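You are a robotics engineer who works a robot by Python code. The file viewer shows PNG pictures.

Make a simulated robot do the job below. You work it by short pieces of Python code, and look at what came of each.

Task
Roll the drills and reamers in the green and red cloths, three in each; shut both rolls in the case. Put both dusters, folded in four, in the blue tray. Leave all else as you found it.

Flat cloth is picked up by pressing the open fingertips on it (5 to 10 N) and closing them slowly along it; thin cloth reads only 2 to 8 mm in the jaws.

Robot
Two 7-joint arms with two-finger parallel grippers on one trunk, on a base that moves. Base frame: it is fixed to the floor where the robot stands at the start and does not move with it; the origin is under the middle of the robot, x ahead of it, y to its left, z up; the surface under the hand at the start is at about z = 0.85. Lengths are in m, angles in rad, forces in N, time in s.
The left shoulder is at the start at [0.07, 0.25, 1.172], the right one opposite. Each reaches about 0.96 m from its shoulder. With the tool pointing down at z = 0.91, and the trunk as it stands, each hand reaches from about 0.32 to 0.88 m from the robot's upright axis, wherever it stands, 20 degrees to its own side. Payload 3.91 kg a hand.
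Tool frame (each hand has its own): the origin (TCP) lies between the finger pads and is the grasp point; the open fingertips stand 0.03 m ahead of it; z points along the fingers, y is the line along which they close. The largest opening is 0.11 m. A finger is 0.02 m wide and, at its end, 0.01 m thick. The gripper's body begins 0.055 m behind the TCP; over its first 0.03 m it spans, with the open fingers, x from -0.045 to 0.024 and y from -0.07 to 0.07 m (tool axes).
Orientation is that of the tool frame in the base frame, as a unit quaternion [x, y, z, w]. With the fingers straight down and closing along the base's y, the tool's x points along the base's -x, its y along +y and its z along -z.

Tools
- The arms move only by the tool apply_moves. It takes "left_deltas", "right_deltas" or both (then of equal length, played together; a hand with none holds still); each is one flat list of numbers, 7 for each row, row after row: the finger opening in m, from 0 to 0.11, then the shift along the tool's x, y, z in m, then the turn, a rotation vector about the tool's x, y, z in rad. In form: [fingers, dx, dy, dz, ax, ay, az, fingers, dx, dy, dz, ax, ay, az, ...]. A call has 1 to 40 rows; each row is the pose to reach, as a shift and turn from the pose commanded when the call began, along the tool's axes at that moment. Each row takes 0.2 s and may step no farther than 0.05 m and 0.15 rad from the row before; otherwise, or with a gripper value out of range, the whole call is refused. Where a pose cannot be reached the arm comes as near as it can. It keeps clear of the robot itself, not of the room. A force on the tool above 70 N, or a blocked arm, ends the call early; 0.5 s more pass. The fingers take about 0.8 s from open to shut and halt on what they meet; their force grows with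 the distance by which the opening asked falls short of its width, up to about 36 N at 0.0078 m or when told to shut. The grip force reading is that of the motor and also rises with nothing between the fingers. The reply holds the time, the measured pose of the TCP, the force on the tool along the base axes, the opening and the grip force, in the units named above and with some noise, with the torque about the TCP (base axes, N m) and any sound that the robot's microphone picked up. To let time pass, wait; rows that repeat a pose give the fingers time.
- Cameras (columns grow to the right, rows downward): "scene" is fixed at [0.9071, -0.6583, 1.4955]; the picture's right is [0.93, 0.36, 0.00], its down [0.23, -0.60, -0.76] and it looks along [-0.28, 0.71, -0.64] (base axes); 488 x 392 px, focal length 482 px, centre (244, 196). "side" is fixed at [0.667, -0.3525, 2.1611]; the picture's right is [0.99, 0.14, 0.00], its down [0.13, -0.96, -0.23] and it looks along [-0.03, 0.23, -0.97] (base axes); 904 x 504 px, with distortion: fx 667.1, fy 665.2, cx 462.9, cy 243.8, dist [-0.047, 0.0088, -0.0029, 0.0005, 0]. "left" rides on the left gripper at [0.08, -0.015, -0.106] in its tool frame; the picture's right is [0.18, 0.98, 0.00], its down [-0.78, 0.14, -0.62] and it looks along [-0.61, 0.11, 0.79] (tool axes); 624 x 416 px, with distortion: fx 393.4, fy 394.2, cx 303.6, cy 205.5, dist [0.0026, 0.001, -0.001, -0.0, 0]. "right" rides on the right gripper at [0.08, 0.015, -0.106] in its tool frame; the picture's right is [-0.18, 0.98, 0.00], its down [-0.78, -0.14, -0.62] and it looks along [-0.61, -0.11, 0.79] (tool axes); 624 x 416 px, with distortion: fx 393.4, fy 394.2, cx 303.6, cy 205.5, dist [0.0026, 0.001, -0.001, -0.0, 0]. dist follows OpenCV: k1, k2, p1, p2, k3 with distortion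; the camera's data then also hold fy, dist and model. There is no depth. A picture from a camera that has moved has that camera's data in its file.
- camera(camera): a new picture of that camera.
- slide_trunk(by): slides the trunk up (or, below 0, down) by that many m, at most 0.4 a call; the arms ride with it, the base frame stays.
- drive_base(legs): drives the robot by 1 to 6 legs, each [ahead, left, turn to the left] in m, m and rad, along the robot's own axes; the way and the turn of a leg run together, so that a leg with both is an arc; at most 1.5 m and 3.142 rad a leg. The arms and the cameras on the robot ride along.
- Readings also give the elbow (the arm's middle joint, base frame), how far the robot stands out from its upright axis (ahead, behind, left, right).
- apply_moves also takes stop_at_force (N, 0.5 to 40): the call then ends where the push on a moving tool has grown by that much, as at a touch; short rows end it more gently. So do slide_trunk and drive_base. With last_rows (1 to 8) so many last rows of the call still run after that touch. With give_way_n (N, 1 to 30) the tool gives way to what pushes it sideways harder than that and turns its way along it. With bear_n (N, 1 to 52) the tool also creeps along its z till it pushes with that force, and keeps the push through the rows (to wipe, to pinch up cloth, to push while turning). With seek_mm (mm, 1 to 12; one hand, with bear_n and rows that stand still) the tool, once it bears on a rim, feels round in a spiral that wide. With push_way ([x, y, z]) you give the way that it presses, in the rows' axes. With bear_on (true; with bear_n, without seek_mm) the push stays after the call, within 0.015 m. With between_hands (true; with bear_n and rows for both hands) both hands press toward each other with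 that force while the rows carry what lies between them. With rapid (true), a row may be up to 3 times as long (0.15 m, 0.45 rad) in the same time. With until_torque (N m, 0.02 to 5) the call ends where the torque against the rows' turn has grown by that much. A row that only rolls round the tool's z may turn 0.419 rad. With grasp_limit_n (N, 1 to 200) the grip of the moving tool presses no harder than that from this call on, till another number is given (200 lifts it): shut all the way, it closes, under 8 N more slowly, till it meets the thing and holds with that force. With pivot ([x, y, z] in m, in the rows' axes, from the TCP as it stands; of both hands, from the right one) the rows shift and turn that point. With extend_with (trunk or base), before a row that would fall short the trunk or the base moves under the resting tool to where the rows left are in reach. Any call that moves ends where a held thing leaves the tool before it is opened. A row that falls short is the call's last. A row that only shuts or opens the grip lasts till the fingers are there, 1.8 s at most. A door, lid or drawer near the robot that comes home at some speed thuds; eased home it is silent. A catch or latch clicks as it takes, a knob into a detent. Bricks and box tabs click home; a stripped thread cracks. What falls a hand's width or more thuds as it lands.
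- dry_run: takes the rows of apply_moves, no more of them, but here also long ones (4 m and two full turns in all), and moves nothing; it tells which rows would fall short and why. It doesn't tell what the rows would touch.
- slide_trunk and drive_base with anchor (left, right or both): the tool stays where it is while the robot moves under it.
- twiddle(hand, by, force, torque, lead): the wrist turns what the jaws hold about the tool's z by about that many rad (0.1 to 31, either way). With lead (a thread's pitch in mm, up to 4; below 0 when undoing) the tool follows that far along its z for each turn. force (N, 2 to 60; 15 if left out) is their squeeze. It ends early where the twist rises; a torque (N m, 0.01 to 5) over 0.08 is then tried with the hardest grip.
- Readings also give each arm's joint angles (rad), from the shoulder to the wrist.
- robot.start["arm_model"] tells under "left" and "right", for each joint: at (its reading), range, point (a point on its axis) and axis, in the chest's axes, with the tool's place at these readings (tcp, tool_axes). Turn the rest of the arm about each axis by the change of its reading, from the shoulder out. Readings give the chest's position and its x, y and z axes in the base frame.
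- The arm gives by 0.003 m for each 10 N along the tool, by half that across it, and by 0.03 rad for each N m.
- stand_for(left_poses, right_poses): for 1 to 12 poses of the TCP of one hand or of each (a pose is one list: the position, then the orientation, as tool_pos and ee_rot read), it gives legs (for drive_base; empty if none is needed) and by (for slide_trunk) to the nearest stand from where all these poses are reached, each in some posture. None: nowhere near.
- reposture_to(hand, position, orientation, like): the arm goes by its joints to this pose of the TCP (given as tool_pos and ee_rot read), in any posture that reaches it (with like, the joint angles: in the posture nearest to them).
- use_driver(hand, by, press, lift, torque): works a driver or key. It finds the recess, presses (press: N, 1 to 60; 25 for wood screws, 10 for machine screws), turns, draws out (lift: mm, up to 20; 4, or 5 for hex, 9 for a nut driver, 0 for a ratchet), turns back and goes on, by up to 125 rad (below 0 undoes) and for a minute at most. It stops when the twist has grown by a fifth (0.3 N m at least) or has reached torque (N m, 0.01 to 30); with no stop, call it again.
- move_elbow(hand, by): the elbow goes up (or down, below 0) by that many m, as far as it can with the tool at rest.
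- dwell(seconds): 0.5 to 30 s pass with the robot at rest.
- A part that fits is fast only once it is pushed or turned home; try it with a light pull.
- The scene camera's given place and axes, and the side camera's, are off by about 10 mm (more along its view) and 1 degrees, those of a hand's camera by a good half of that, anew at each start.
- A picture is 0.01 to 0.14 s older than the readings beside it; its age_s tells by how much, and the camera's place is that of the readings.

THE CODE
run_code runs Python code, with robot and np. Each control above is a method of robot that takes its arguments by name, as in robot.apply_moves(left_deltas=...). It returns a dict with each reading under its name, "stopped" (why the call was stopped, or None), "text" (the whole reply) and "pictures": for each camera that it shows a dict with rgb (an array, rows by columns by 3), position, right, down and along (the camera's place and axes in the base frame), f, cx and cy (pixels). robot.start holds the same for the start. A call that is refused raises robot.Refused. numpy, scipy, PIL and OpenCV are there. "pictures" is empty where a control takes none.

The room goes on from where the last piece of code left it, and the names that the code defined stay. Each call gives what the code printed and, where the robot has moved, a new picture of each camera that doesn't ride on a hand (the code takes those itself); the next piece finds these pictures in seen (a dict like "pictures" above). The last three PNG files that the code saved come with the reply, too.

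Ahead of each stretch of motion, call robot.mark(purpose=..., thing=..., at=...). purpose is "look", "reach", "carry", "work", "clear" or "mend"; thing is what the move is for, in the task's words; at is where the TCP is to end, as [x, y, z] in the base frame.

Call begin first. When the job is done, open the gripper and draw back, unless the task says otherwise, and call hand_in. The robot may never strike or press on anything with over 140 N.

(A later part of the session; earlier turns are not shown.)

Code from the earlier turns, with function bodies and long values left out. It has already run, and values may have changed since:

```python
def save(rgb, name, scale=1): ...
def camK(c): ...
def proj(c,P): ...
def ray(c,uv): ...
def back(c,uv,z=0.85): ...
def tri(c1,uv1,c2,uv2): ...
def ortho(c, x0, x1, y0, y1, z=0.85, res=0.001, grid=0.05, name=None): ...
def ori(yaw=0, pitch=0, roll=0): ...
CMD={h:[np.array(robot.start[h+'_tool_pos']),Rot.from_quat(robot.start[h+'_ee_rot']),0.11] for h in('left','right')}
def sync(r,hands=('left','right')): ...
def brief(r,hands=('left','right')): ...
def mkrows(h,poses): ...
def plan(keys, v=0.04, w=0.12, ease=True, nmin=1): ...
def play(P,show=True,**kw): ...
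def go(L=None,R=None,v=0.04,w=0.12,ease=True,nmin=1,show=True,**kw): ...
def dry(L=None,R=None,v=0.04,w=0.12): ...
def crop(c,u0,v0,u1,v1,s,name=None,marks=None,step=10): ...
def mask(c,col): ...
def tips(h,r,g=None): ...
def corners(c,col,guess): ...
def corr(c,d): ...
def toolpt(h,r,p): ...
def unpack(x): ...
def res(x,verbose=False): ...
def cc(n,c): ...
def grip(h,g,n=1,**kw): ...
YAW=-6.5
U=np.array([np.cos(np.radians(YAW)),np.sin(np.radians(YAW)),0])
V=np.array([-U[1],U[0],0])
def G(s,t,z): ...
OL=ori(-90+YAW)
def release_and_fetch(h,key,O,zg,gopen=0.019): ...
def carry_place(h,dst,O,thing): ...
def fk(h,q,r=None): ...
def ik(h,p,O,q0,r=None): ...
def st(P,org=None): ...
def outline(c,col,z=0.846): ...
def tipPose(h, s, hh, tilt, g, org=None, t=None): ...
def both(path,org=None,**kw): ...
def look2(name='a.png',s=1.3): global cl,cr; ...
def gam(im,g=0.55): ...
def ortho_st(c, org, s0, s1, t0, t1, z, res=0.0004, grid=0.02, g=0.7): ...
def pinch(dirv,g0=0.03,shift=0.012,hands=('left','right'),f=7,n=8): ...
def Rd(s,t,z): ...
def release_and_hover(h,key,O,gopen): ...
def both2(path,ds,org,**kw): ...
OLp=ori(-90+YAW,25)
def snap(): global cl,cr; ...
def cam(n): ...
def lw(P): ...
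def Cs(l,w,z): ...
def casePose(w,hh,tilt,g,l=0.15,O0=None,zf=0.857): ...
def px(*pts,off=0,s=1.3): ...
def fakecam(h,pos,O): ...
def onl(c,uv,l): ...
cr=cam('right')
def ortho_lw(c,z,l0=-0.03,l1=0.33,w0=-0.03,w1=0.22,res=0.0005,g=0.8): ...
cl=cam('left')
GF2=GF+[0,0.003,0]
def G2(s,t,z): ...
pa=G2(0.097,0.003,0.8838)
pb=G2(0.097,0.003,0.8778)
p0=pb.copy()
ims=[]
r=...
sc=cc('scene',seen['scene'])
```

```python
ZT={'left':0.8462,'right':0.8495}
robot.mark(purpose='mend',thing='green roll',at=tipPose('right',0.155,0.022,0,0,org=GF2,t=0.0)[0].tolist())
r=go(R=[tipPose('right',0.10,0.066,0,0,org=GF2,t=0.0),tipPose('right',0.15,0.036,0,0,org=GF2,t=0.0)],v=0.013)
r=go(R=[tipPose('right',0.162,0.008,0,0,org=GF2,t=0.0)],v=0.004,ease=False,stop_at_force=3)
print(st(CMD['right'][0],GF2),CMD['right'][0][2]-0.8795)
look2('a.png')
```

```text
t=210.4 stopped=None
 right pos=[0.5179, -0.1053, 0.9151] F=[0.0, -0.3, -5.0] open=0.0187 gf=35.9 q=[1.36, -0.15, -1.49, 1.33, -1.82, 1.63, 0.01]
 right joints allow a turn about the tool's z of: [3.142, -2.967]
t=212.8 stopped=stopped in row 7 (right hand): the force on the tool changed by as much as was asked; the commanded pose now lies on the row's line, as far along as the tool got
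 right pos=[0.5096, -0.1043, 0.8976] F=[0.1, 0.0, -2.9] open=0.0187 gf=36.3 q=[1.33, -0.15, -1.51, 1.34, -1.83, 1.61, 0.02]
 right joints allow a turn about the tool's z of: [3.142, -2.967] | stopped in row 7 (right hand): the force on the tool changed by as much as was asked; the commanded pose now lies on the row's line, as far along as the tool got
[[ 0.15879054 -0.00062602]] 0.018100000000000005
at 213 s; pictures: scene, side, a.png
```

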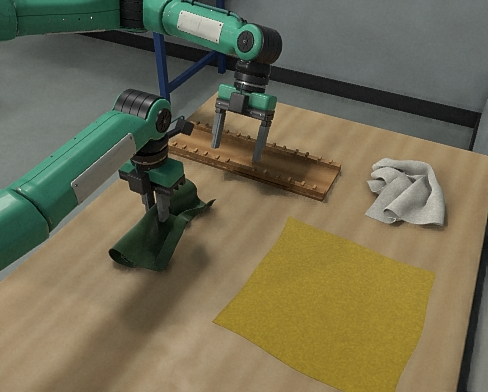

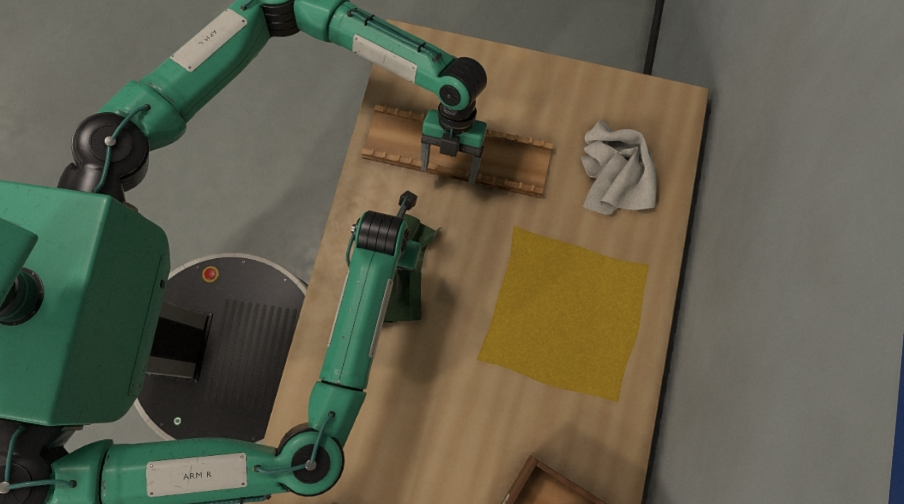

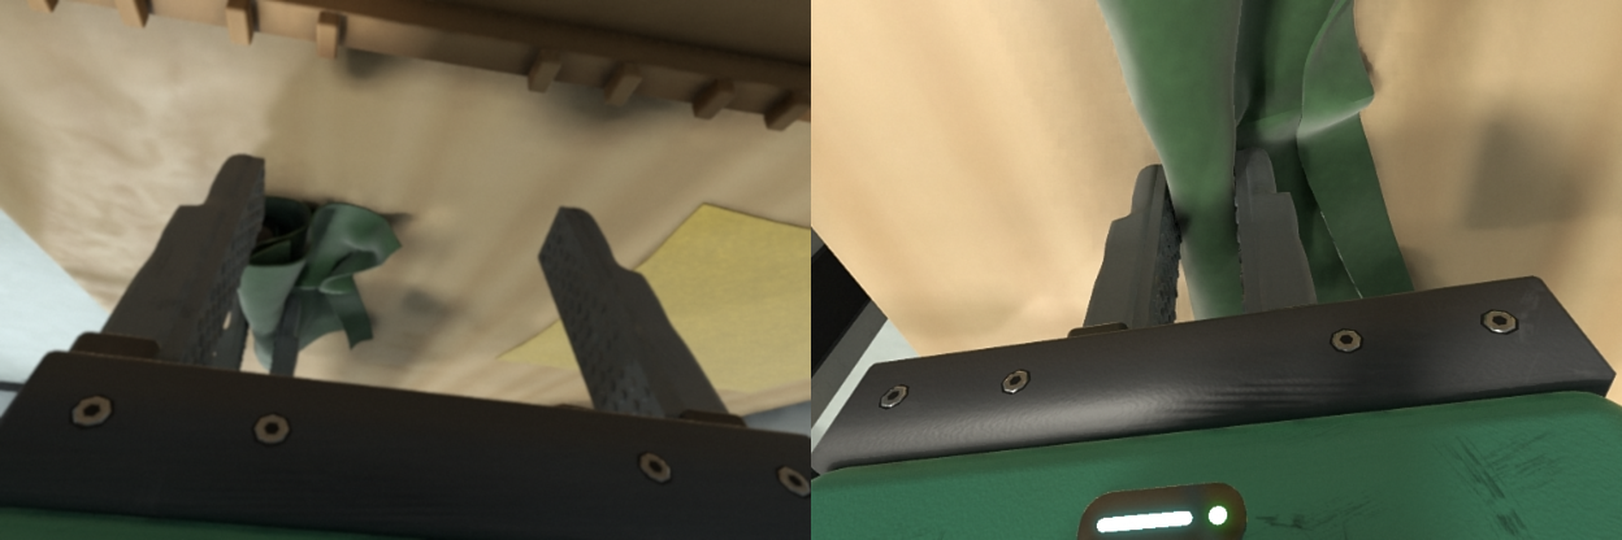

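```python
seq=[(0.160,0.017,0.024),(0.162,0.016,0.030),(0.165,0.015,0.037),(0.168,0.015,0.045),(0.171,0.015,0.053),(0.173,0.015,0.061),(0.173,0.016,0.068)]
r=play({'right':[tipPose('right',s,h,0,g,org=GF2,t=0.0) for s,h,g in seq]},show=False)
r=go(R=[tipPose('right',0.173,0.05,0,0.068,org=GF2,t=0.0),tipPose('right',0.14,0.06,0,0.04,org=GF2,t=-0.06),tipPose('right',0.125,0.055,0,0.03,org=GF2,t=-0.088)],
     L=[(G2(0.10,0.20,0.945),OLp,0.08),(G2(0.115,0.14,0.945),ori(-90+YAW,8),0.04),(G2(0.125,0.10,0.935),OL,0.03)],v=[0.015,0.03,0.025])
look2('a.png')
save(np.hstack([ortho_st(cl,GF2,0.04,0.24,-0.14,0.14,0.85,g=0.7),ortho_st(cr,GF2,0.04,0.24,-0.14,0.14,0.853,g=0.8)]),'c.png')
```

```text
t=216.8 stopped=None
 left pos=[0.5549, -0.0077, 0.9309] F=[0.4, 0.2, -0.1] open=0.0299 gf=0.0 q=[1.22, 0.96, -1.25, 1.89, 1.39, -1.65, -0.8]
 right pos=[0.5339, -0.1944, 0.9329] F=[-0.1, -0.3, -0.2] open=0.0299 gf=0.1 q=[1.38, 0.07, -1.46, 1.53, -1.77, 1.65, -0.02]
 left joints allow a turn about the tool's z of: [2.094, -3.84] | right joints allow a turn about the tool's z of: [3.142, -2.967]
at 217 s; pictures: scene, side, a.png, c.png
```

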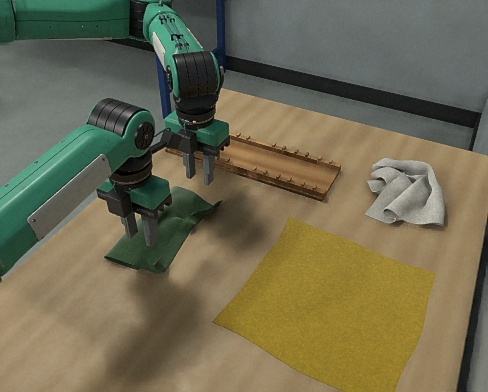

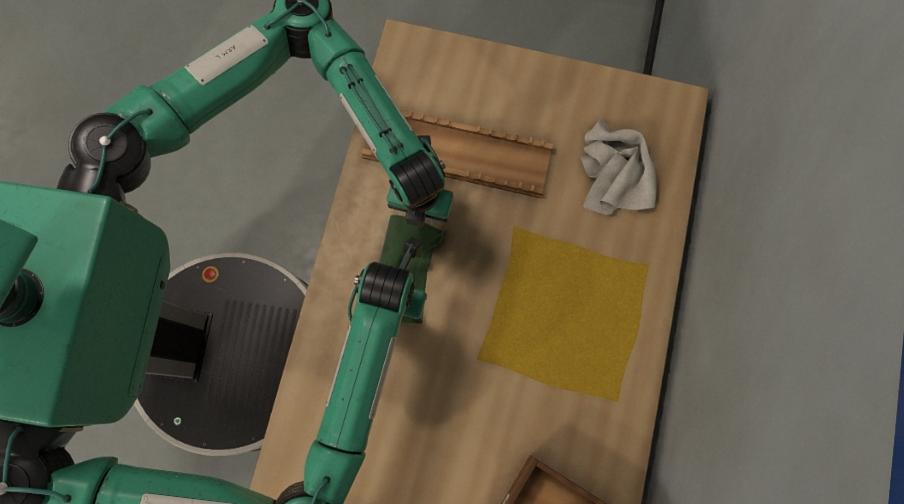

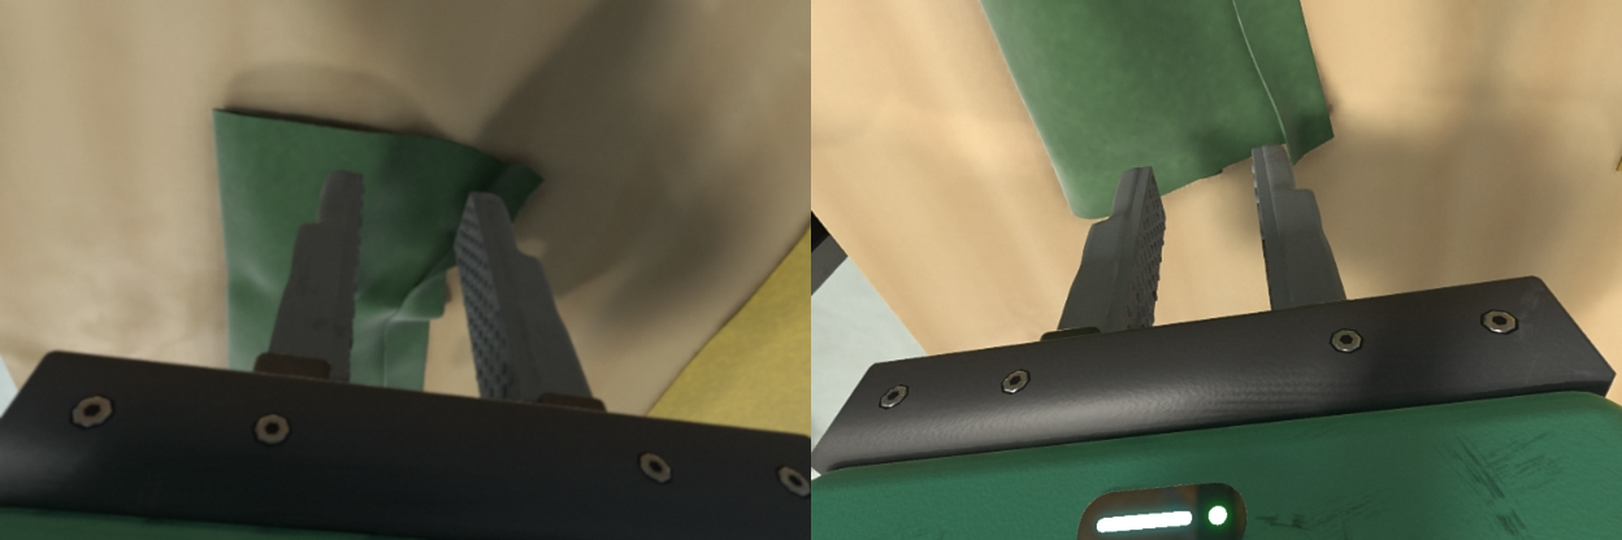

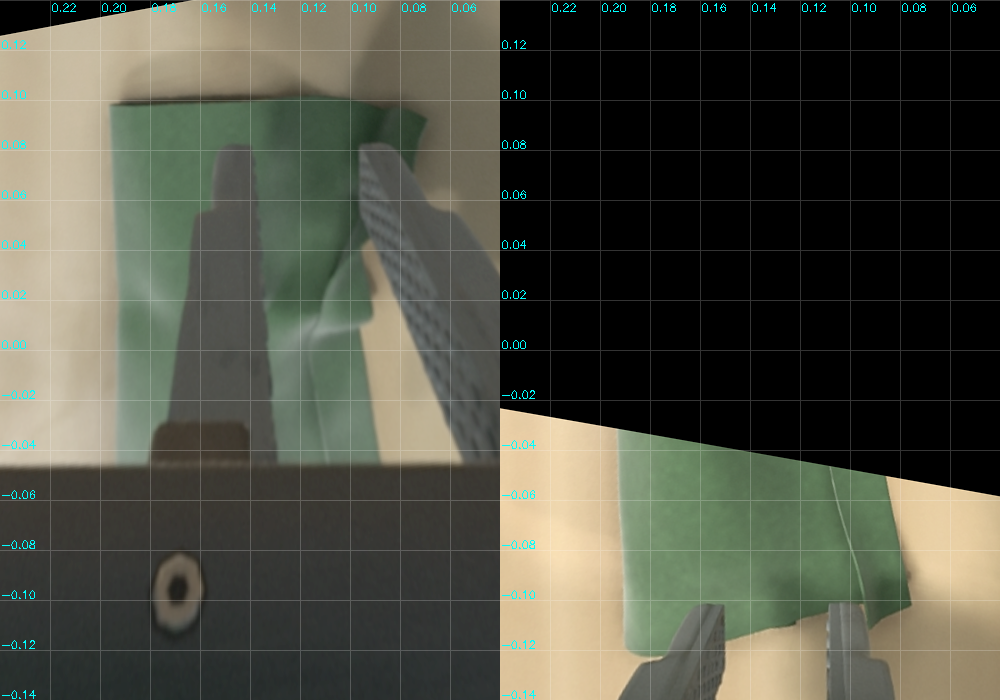

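```python
robot.mark(purpose='mend',thing='green cloth',at=G2(0.06,0.083,0.877).tolist())
sync(r)
r=go(L=[(G2(0.09,0.083,0.90),OL,0.005),(G2(0.088,0.083,0.881),OL,0.0)],R=[(G2(0.092,-0.089,0.903),OL,0.005),(G2(0.091,-0.089,0.885),OL,0.0)],v=[0.02,0.012],show=False)
r=play({h:[tuple(CMD[h])]*2+[(CMD[h][0]+(U*0.024+V*sg*0.004)*i/5,OL,0.0) for i in range(1,6)] for h,sg in(('left',1),('right',-1))},bear_n=5)
look2('a.png')
save(np.hstack([ortho_st(cl,GF2,0.02,0.22,-0.14,0.14,0.85,g=0.7),ortho_st(cr,GF2,0.02,0.22,-0.14,0.14,0.853,g=0.8)]),'c.png')
```

```text
t=220.2 stopped=None
 left pos=[0.6132, -0.0287, 0.8766] F=[-1.1, -0.3, 4.9] open=0.0000 gf=28.1 q=[1.2, 0.81, -1.31, 1.66, 1.31, -1.58, -0.87]
 right pos=[0.5898, -0.2063, 0.8794] F=[-1.3, 0.4, 5.2] open=0.0000 gf=26.7 q=[1.33, 0.06, -1.51, 1.33, -1.82, 1.56, -0.18]
 left joints allow a turn about the tool's z of: [2.094, -4.014] | right joints allow a turn about the tool's z of: [3.316, -2.793]
at 220 s; pictures: scene, side, a.png, c.png
```

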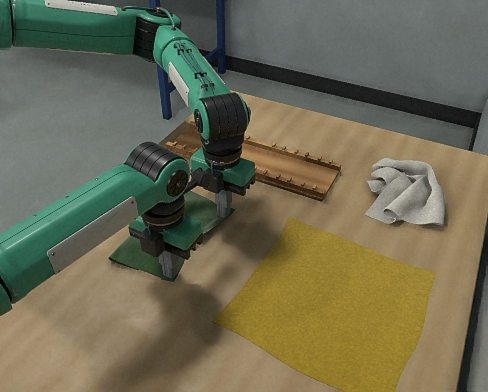

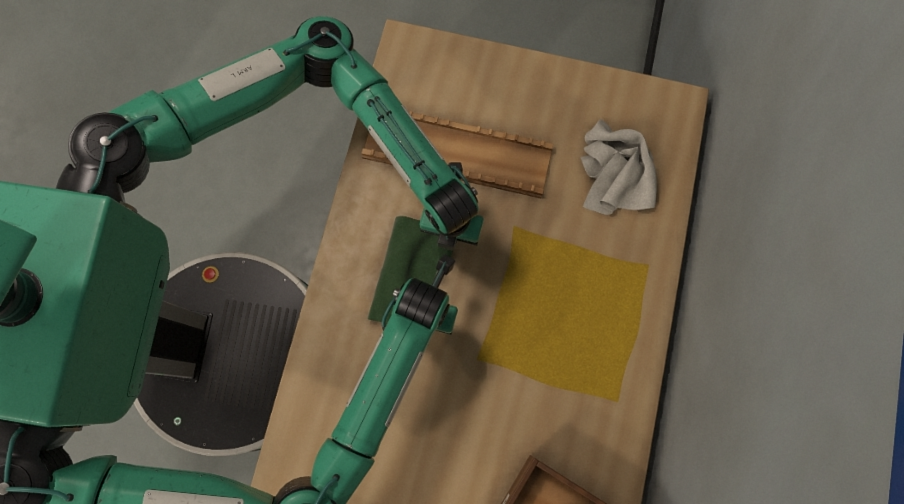

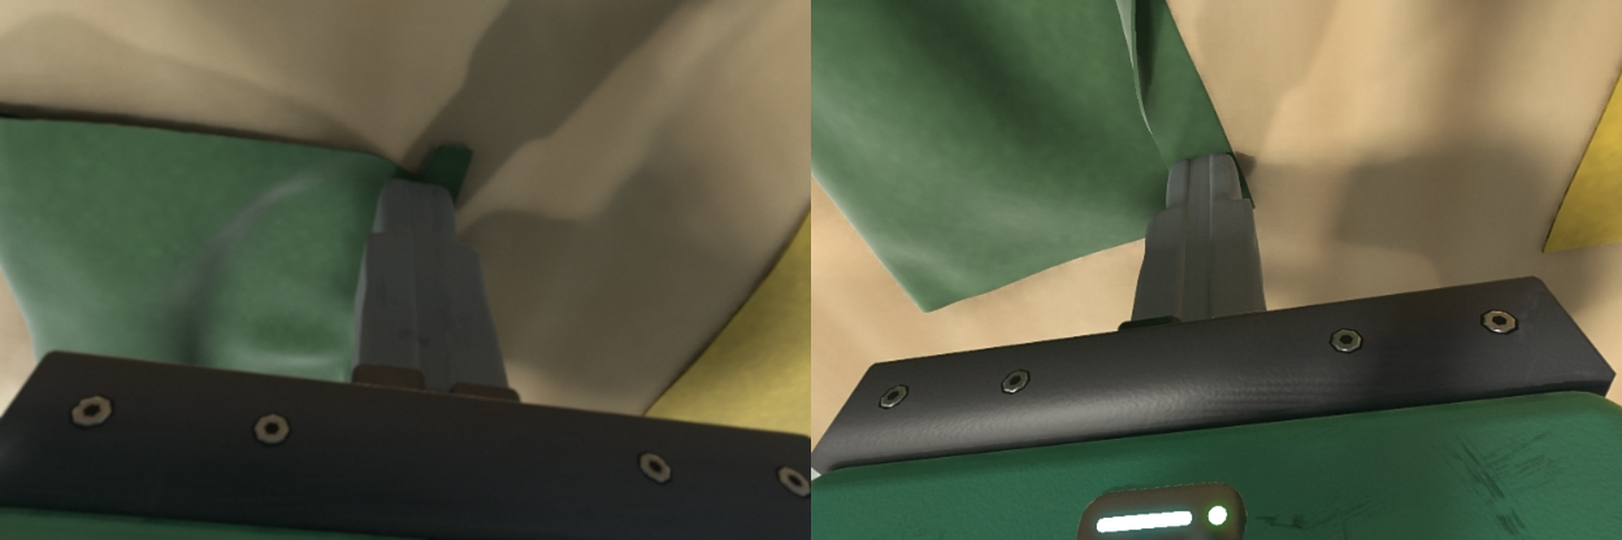

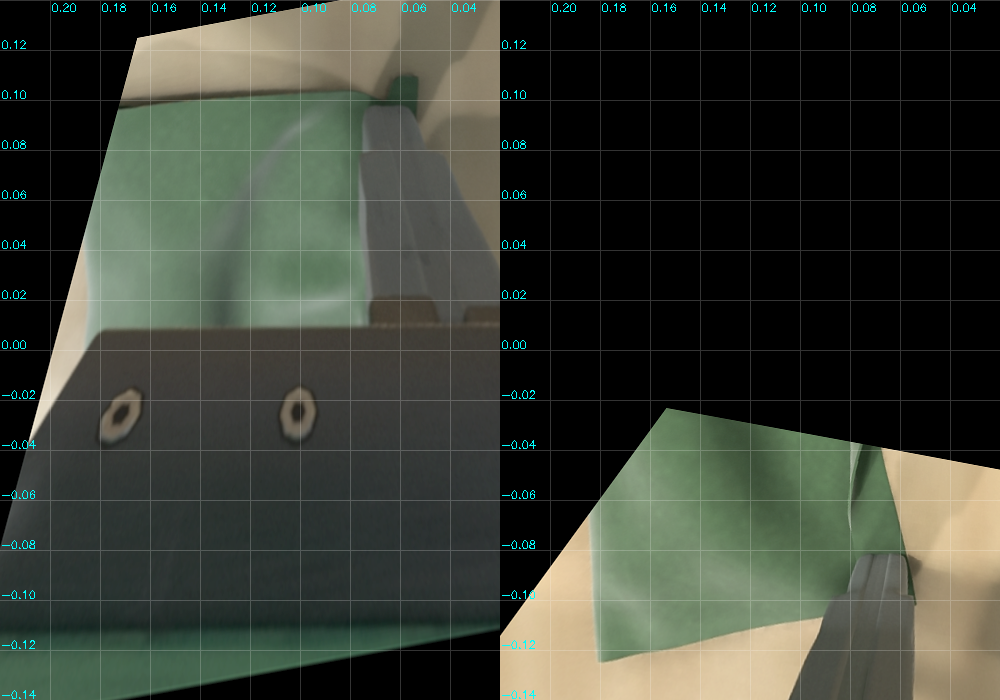

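```python
r=play({h:[(CMD[h][0]+(U*0.013+V*sg*0.002)*i/3,OL,0.0) for i in range(1,4)] for h,sg in(('left',1),('right',-1))},bear_n=5,show=False)
look2('b.png')
pl=CMD['left'][0].copy(); pr=CMD['right'][0].copy()
robot.mark(purpose='reach',thing='green roll',at=G2(0.153,0.0,0.88).tolist())
r=go(L=[(pl+[0,0,0.03],OL,0.0),(G2(0.11,0.16,0.945),ori(-90+YAW,12),0.06),(G2(0.15,0.205,0.945),OLp,0.1),(G2(0.15,0.21,0.94),OLp,0.1)],
     R=[(pr+[0,0,0.03],OL,0.0),(G2(0.11,-0.04,0.94),OL,0.05),(G2(0.153,0.0,0.925),OL,0.076),(G2(0.153,0.0,0.91),OL,0.076)],v=[0.018,0.04,0.035,0.015])
look2('a.png')
save(ortho_st(cr,GF2,0.03,0.21,-0.14,0.06,0.858,res=0.0003),'c.png')
```

```text
t=223.9 stopped=None
 left pos=[0.5429, 0.1051, 0.9369] F=[0.0, -0.4, -0.5] open=0.0999 gf=0.0 q=[1.07, 1.24, -1.11, 1.71, 1.83, -1.44, -1.29]
 right pos=[0.515, -0.1043, 0.907] F=[-0.1, -0.5, -0.1] open=0.0766 gf=0.1 q=[1.36, -0.15, -1.52, 1.33, -1.8, 1.6, 0.01]
 left joints allow a turn about the tool's z of: [1.745, -4.189] | right joints allow a turn about the tool's z of: [3.142, -2.967]
at 224 s; pictures: scene, side, b.png, a.png, c.png
```

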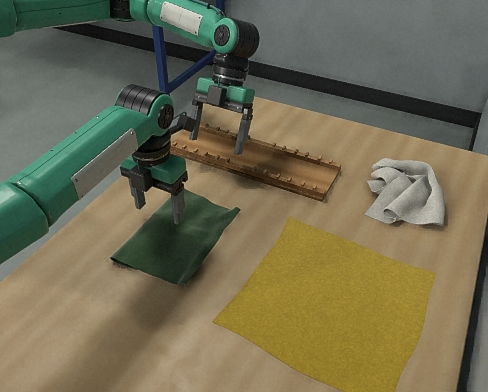

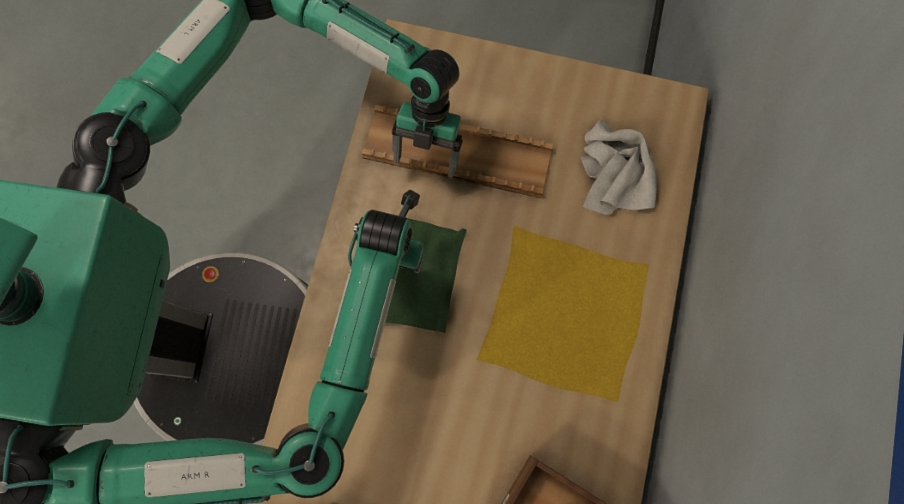

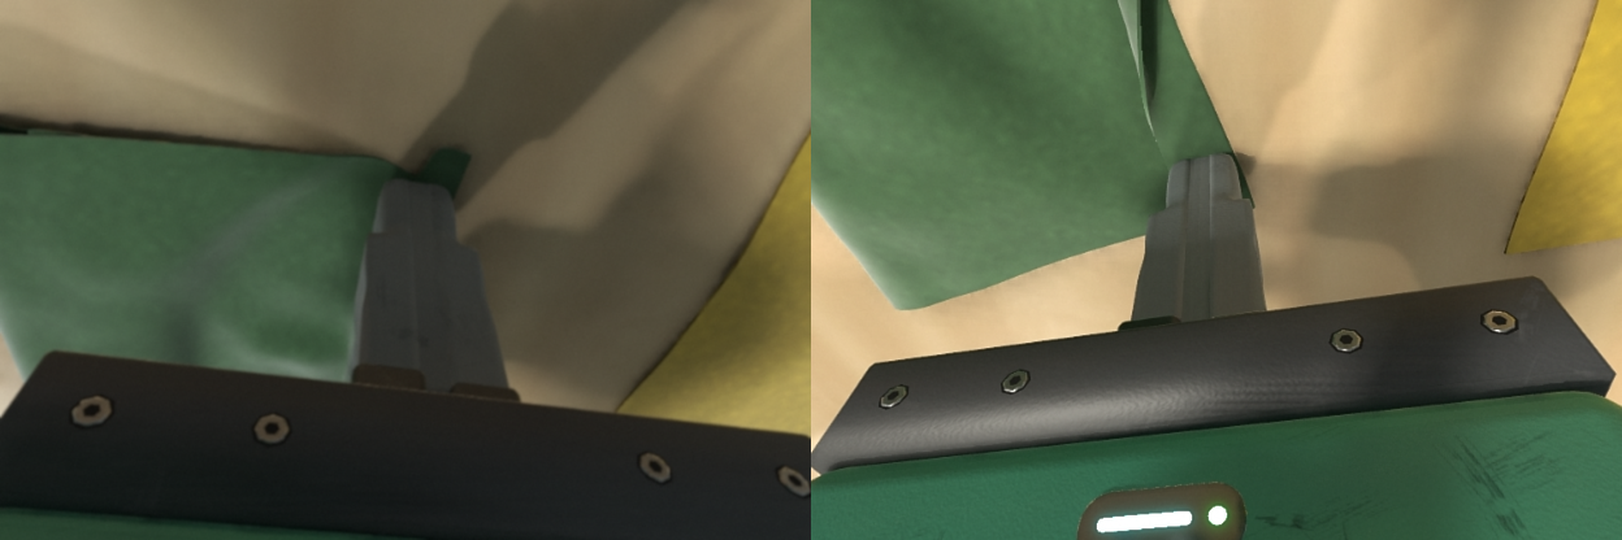

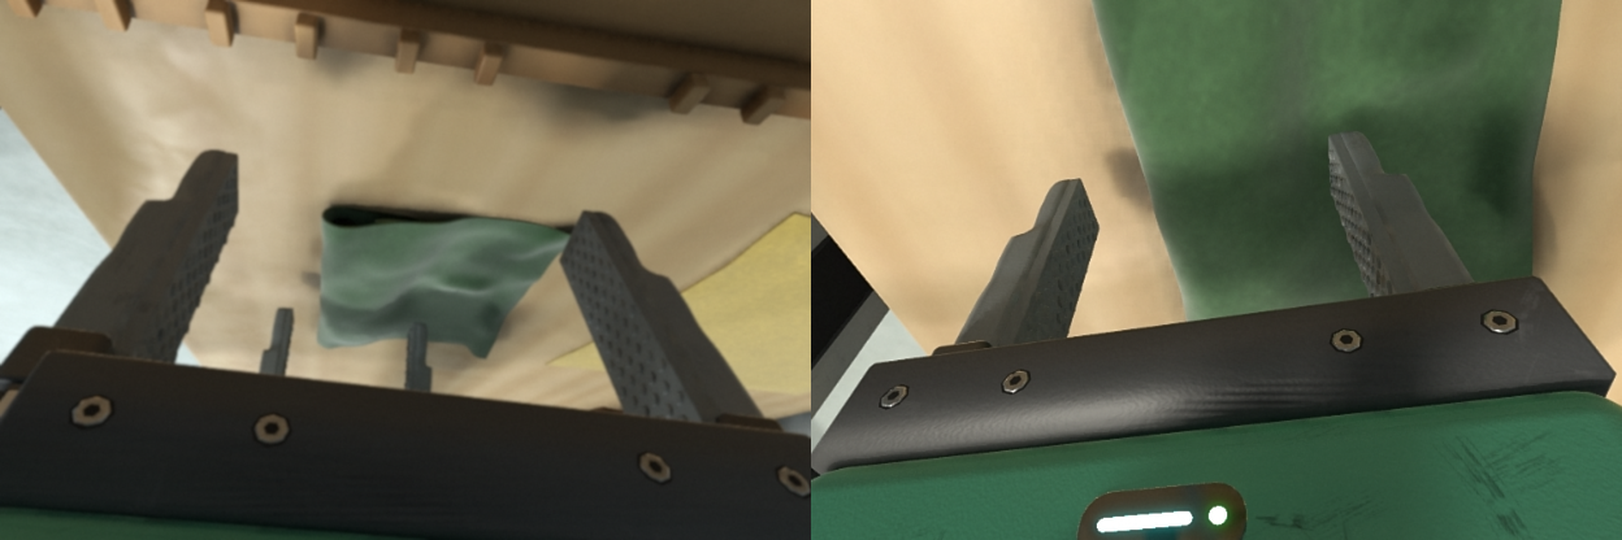

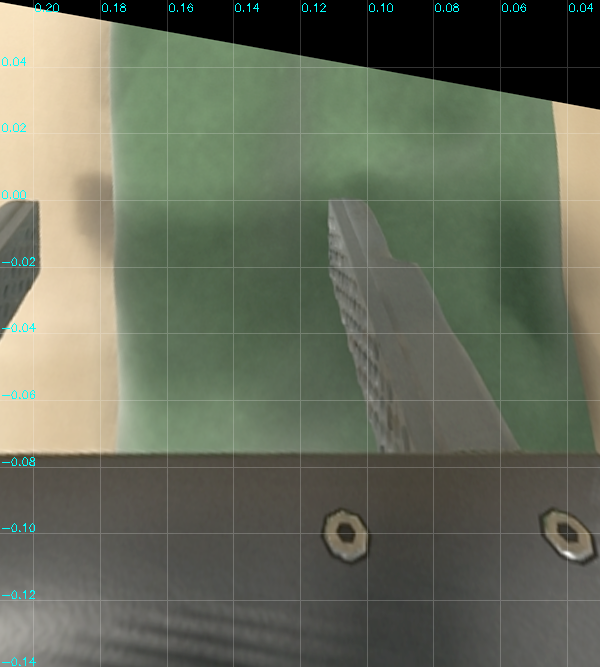

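```python
sync(r,['right'])
pa=G2(0.150,0.001,0.8838); pb=G2(0.150,0.001,0.8785)
r=go(R=[(G2(0.150,0.001,0.897),OL,0.075),(pa,OL,0.075)],v=[0.012,0.008])
r=play({'right':[(pa,OL,g) for g in (0.066,0.058,0.052,0.047,0.043,0.041)]+[(pa+(pb-pa)*f,OL,g) for f,g in((0.33,0.038),(0.66,0.034),(1,0.029),(1,0.0))]})
ims=[]; snap()
p0=pb.copy(); CMD['right'][0]=pb.copy()
robot.mark(purpose='carry',thing='green roll',at=casePose(0.085,0.015,15,0)[0].tolist())
if r['right_opening']<0.036:
    r=play({'right':[(p0+[0,0,0.002*i],OL,0.0) for i in range(1,10)]}); snap()
    if not r['stopped'] and r['right_opening']>0.016:
        r=go(R=[(p0+[0,0,0.038],OL,0.0)],v=0.004,ease=False); snap()
save(np.hstack(ims),'a.png',2)
```

```text
t=224.9 stopped=None
 right pos=[0.5195, -0.1037, 0.8839] F=[0.1, -0.3, -0.1] open=0.0766 gf=0.0 q=[1.33, -0.16, -1.54, 1.3, -1.82, 1.57, -0.01]
 right joints allow a turn about the tool's z of: [3.142, -2.967]
t=232.6 stopped=None
 right pos=[0.5195, -0.1045, 0.8837] F=[1.1, -1.1, 10.8] open=0.0447 gf=33.2 q=[1.33, -0.15, -1.54, 1.3, -1.82, 1.56, -0.0]
 right joints allow a turn about the tool's z of: [3.142, -2.967]
at 233 s; pictures: scene, side, a.png
```

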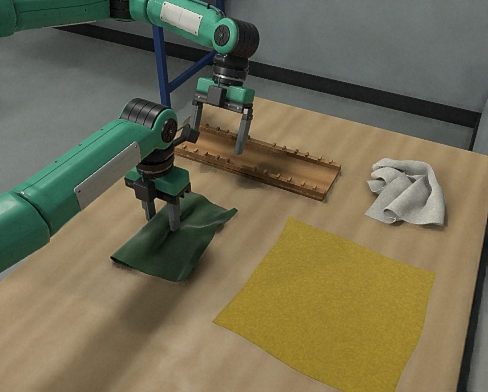

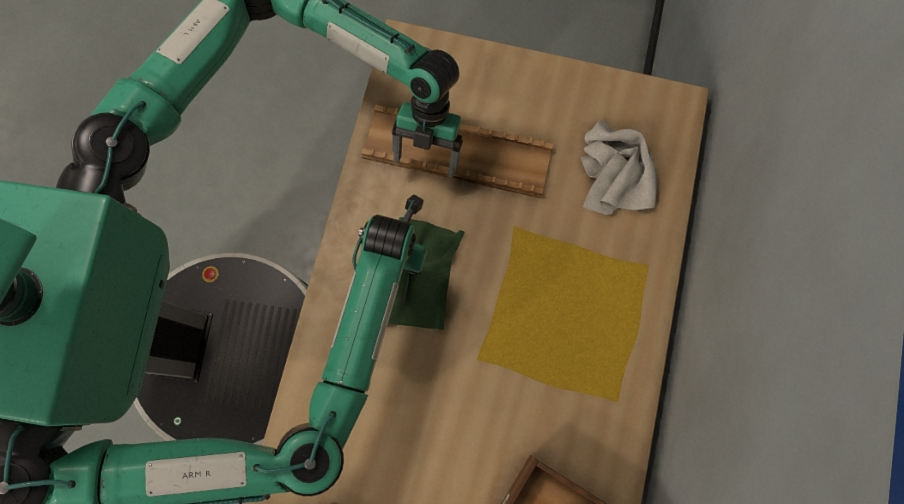

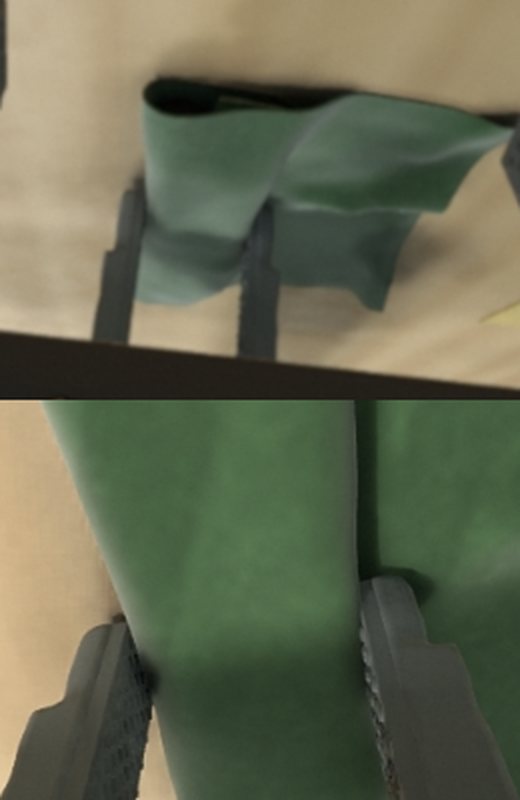

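```python
robot.mark(purpose='reach',thing='green roll',at=(pb-[0,0,0.001]).tolist())
r=play({'right':[(pb-[0,0,d],OL,0.0) for d in (0.001,0.002,0.003,0.004,0.005)]})
ims=[]; snap(); save(np.hstack(ims),'a.png',2); print(CMD['right'][0])
```

```text
t=233.8 stopped=None
 right pos=[0.5193, -0.1043, 0.8832] F=[0.4, -2.5, 22.5] open=0.0447 gf=33.2 q=[1.33, -0.16, -1.54, 1.29, -1.82, 1.56, -0.01]
 right joints allow a turn about the tool's z of: [3.142, -2.967]
[ 0.5193 -0.1043  0.8832]
at 234 s; pictures: scene, side, a.png
```

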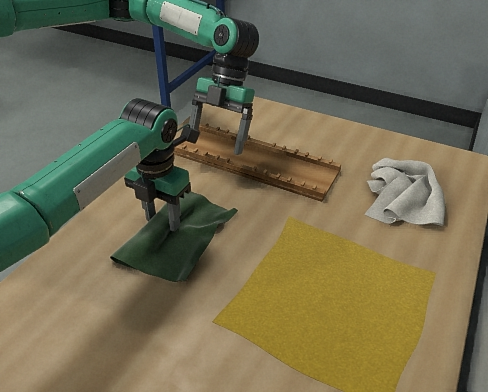

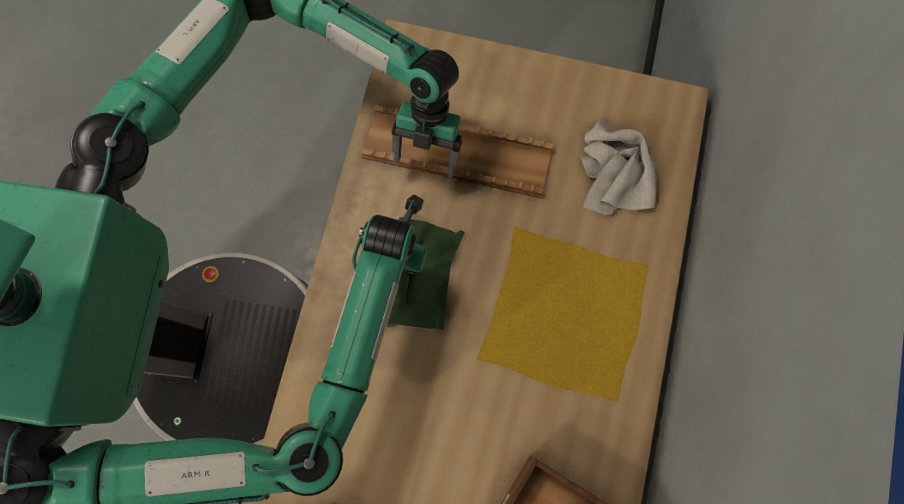

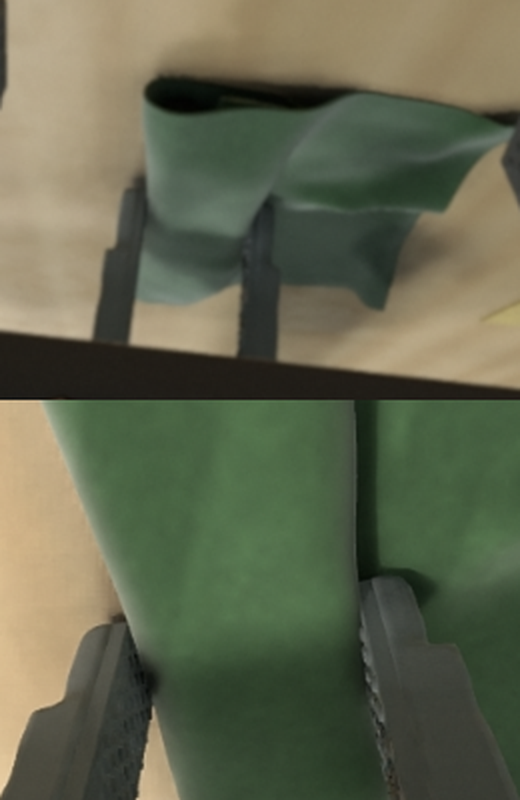

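```python
CMD['right'][0]=pb-[0,0,0.005]; CMD['right'][1]=OL
def PZ(z): return G2(0.150,0.001,z)
robot.mark(purpose='mend',thing='green roll',at=PZ(0.88).tolist())
r=play({'right':[(PZ(z),OL,g) for z,g in((0.879,0.046),(0.884,0.05),(0.888,0.058),(0.888,0.070),(0.886,0.072),(0.883,0.072),(0.8802,0.072))]})
r=play({'right':[(PZ(0.8802),OL,g) for g in(0.064,0.057,0.051,0.047)]})
ims=[]; snap()
save(np.hstack(ims),'a.png',2); print(CMD['right'][0])
```

```text
t=235.9 stopped=None
 right pos=[0.5189, -0.1045, 0.8807] F=[-0.2, -0.2, -0.2] open=0.0730 gf=0.1 q=[1.33, -0.15, -1.55, 1.3, -1.82, 1.56, -0.0]
 right joints allow a turn about the tool's z of: [3.142, -2.967]
t=237.8 stopped=None
 right pos=[0.5194, -0.1041, 0.8802] F=[0.0, -0.2, -0.2] open=0.0473 gf=0.3 q=[1.33, -0.16, -1.55, 1.29, -1.82, 1.56, -0.0]
 right joints allow a turn about the tool's z of: [3.142, -2.967]
[ 0.5185181  -0.10367955  0.8802    ]
at 238 s; pictures: scene, side, a.png
```

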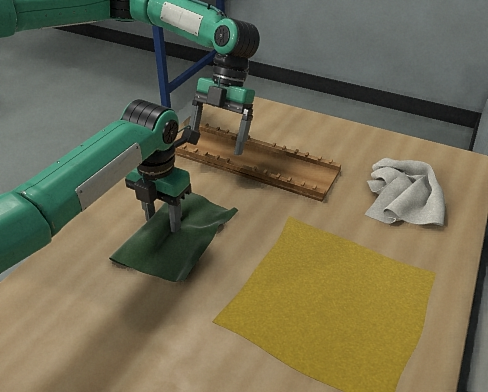

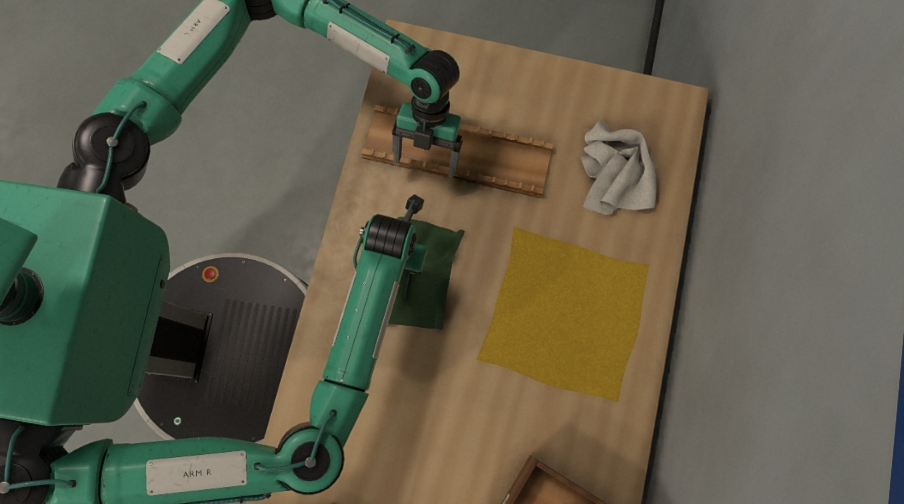

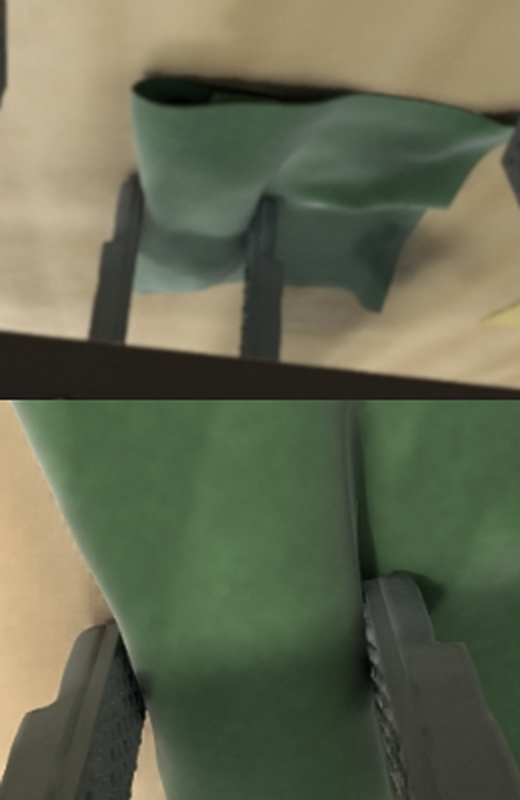

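```python
robot.mark(purpose='reach',thing='green roll',at=PZ(0.878).tolist())
r=play({'right':[(PZ(z),OL,g) for z,g in((0.8832,0.047),(0.8832,0.043),(0.8828,0.040),(0.881,0.036),(0.879,0.031),(0.877,0.0))]})
ims=[]; snap()
p0=PZ(0.877); CMD['right'][0]=p0.copy(); CMD['right'][1]=OL
robot.mark(purpose='carry',thing='green roll',at=casePose(0.085,0.015,15,0)[0].tolist())
if r['right_opening']<0.036:
    r=play({'right':[(p0+[0,0,0.002*i],OL,0.0) for i in range(1,11)]}); snap()
    if not r['stopped'] and r['right_opening']>0.016:
        r=go(R=[(p0+[0,0,0.04],OL,0.0)],v=0.004,ease=False); snap()
save(np.hstack(ims),'a.png',2)
```

```text
t=239.6 stopped=None
 right pos=[0.5187, -0.1041, 0.8813] F=[-0.8, -0.6, 8.9] open=0.0447 gf=36.2 q=[1.33, -0.16, -1.55, 1.29, -1.82, 1.56, -0.01]
 right joints allow a turn about the tool's z of: [3.142, -2.967]
at 240 s; pictures: scene, side, a.png
```

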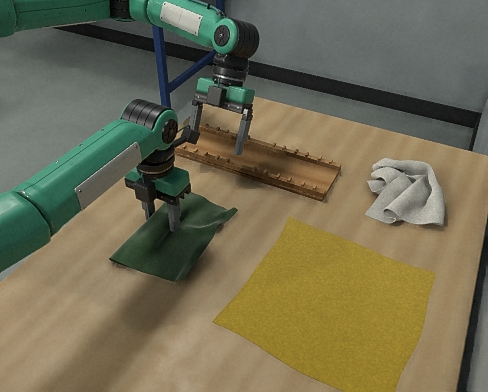

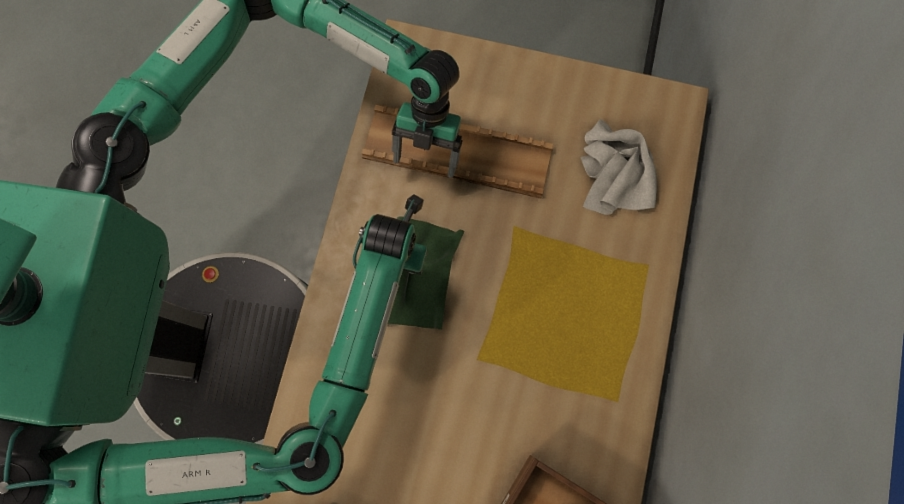

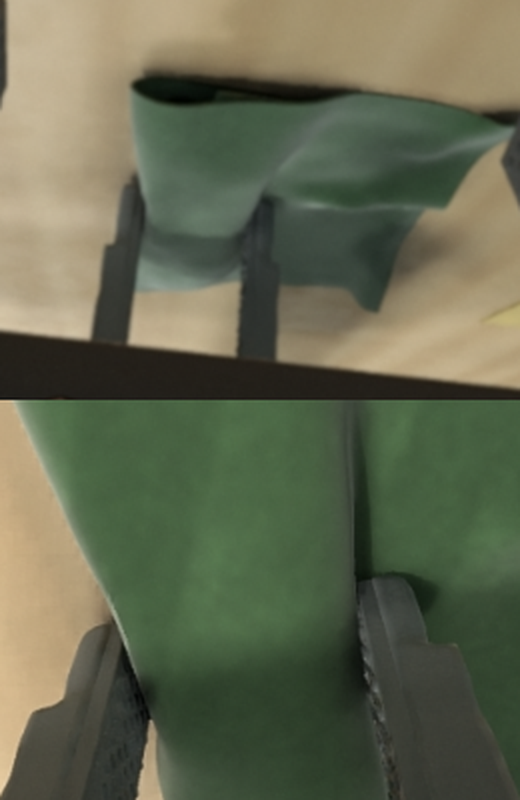

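```python
ims=[]
for dz in (0.009,0.015,0.021,0.027):
    z0=CMD['right'][0].copy(); z1=p0+[0,0,dz]
    r=play({'right':[(z0+(z1-z0)*i/4,OL,0.0) for i in (1,2,3,4)]},show=False)
    print(dz,r['right_tool_pos'],r['right_wrist_force'],r['right_opening'],r['right_grasp_force'],r['stopped']); snap()
    if r['stopped'] or r['right_opening']<0.016: break
save(np.hstack(ims),'a.png',1.7)
```

```text
0.009 [0.5189, -0.1045, 0.8895] [-0.7, 0.6, 8.2] 0.0429 34.4 None
0.015 [0.5185, -0.1048, 0.8932] [-1.8, 0.0, 3.6] 0.02 31.4 None
0.021 [0.5191, -0.1038, 0.896] [0.3, 0.1, -4.5] 0.02 35.8 None
0.027 [0.5191, -0.1044, 0.9047] [0.1, 0.1, -4.5] 0.02 35.3 None
at 246 s; pictures: scene, side, a.png
```

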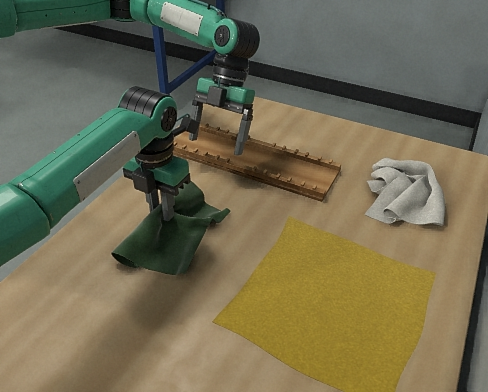

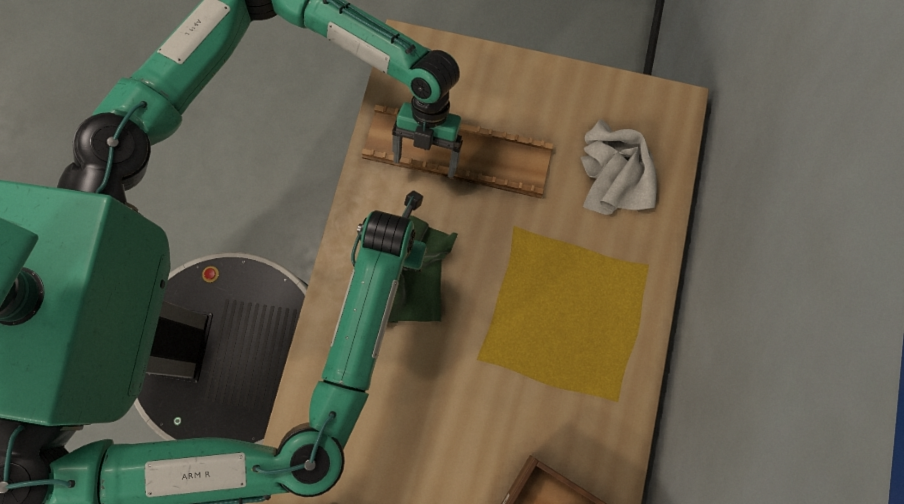

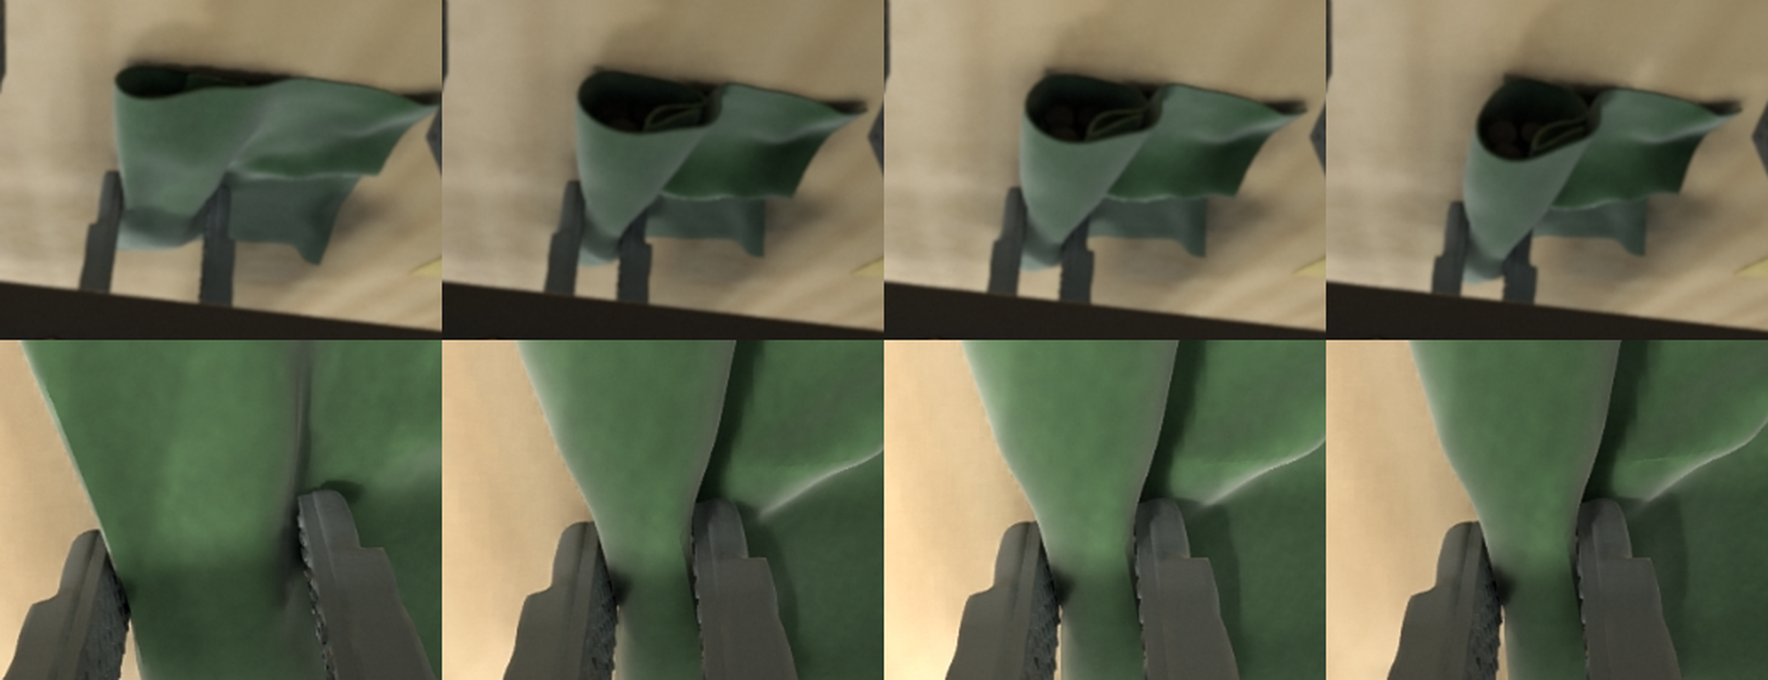

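```python
ims=[]
r=go(R=[(p0+[0,0,0.045],OL,0.0)],v=0.006,ease=False); snap()
if not r['stopped'] and r['right_opening']>0.016 and r['right_wrist_force'][2]<-4:
    r=go(R=[(p0+[0.015,-0.02,0.11],OL,0.0)],v=0.016); snap()
save(np.hstack(ims),'a.png',2)
```

```text
t=246.8 stopped=None
 right pos=[0.5196, -0.1043, 0.9224] F=[0.0, 0.1, -5.1] open=0.0200 gf=35.8 q=[1.38, -0.15, -1.5, 1.32, -1.78, 1.62, 0.01]
 right joints allow a turn about the tool's z of: [3.142, -2.967]
t=248.4 stopped=None
 right pos=[0.534, -0.1242, 0.9878] F=[-0.2, -0.2, -5.3] open=0.0200 gf=35.9 q=[1.47, -0.11, -1.43, 1.35, -1.71, 1.7, -0.01]
 right joints allow a turn about the tool's z of: [3.142, -2.967]
at 249 s; pictures: scene, side, a.png
```

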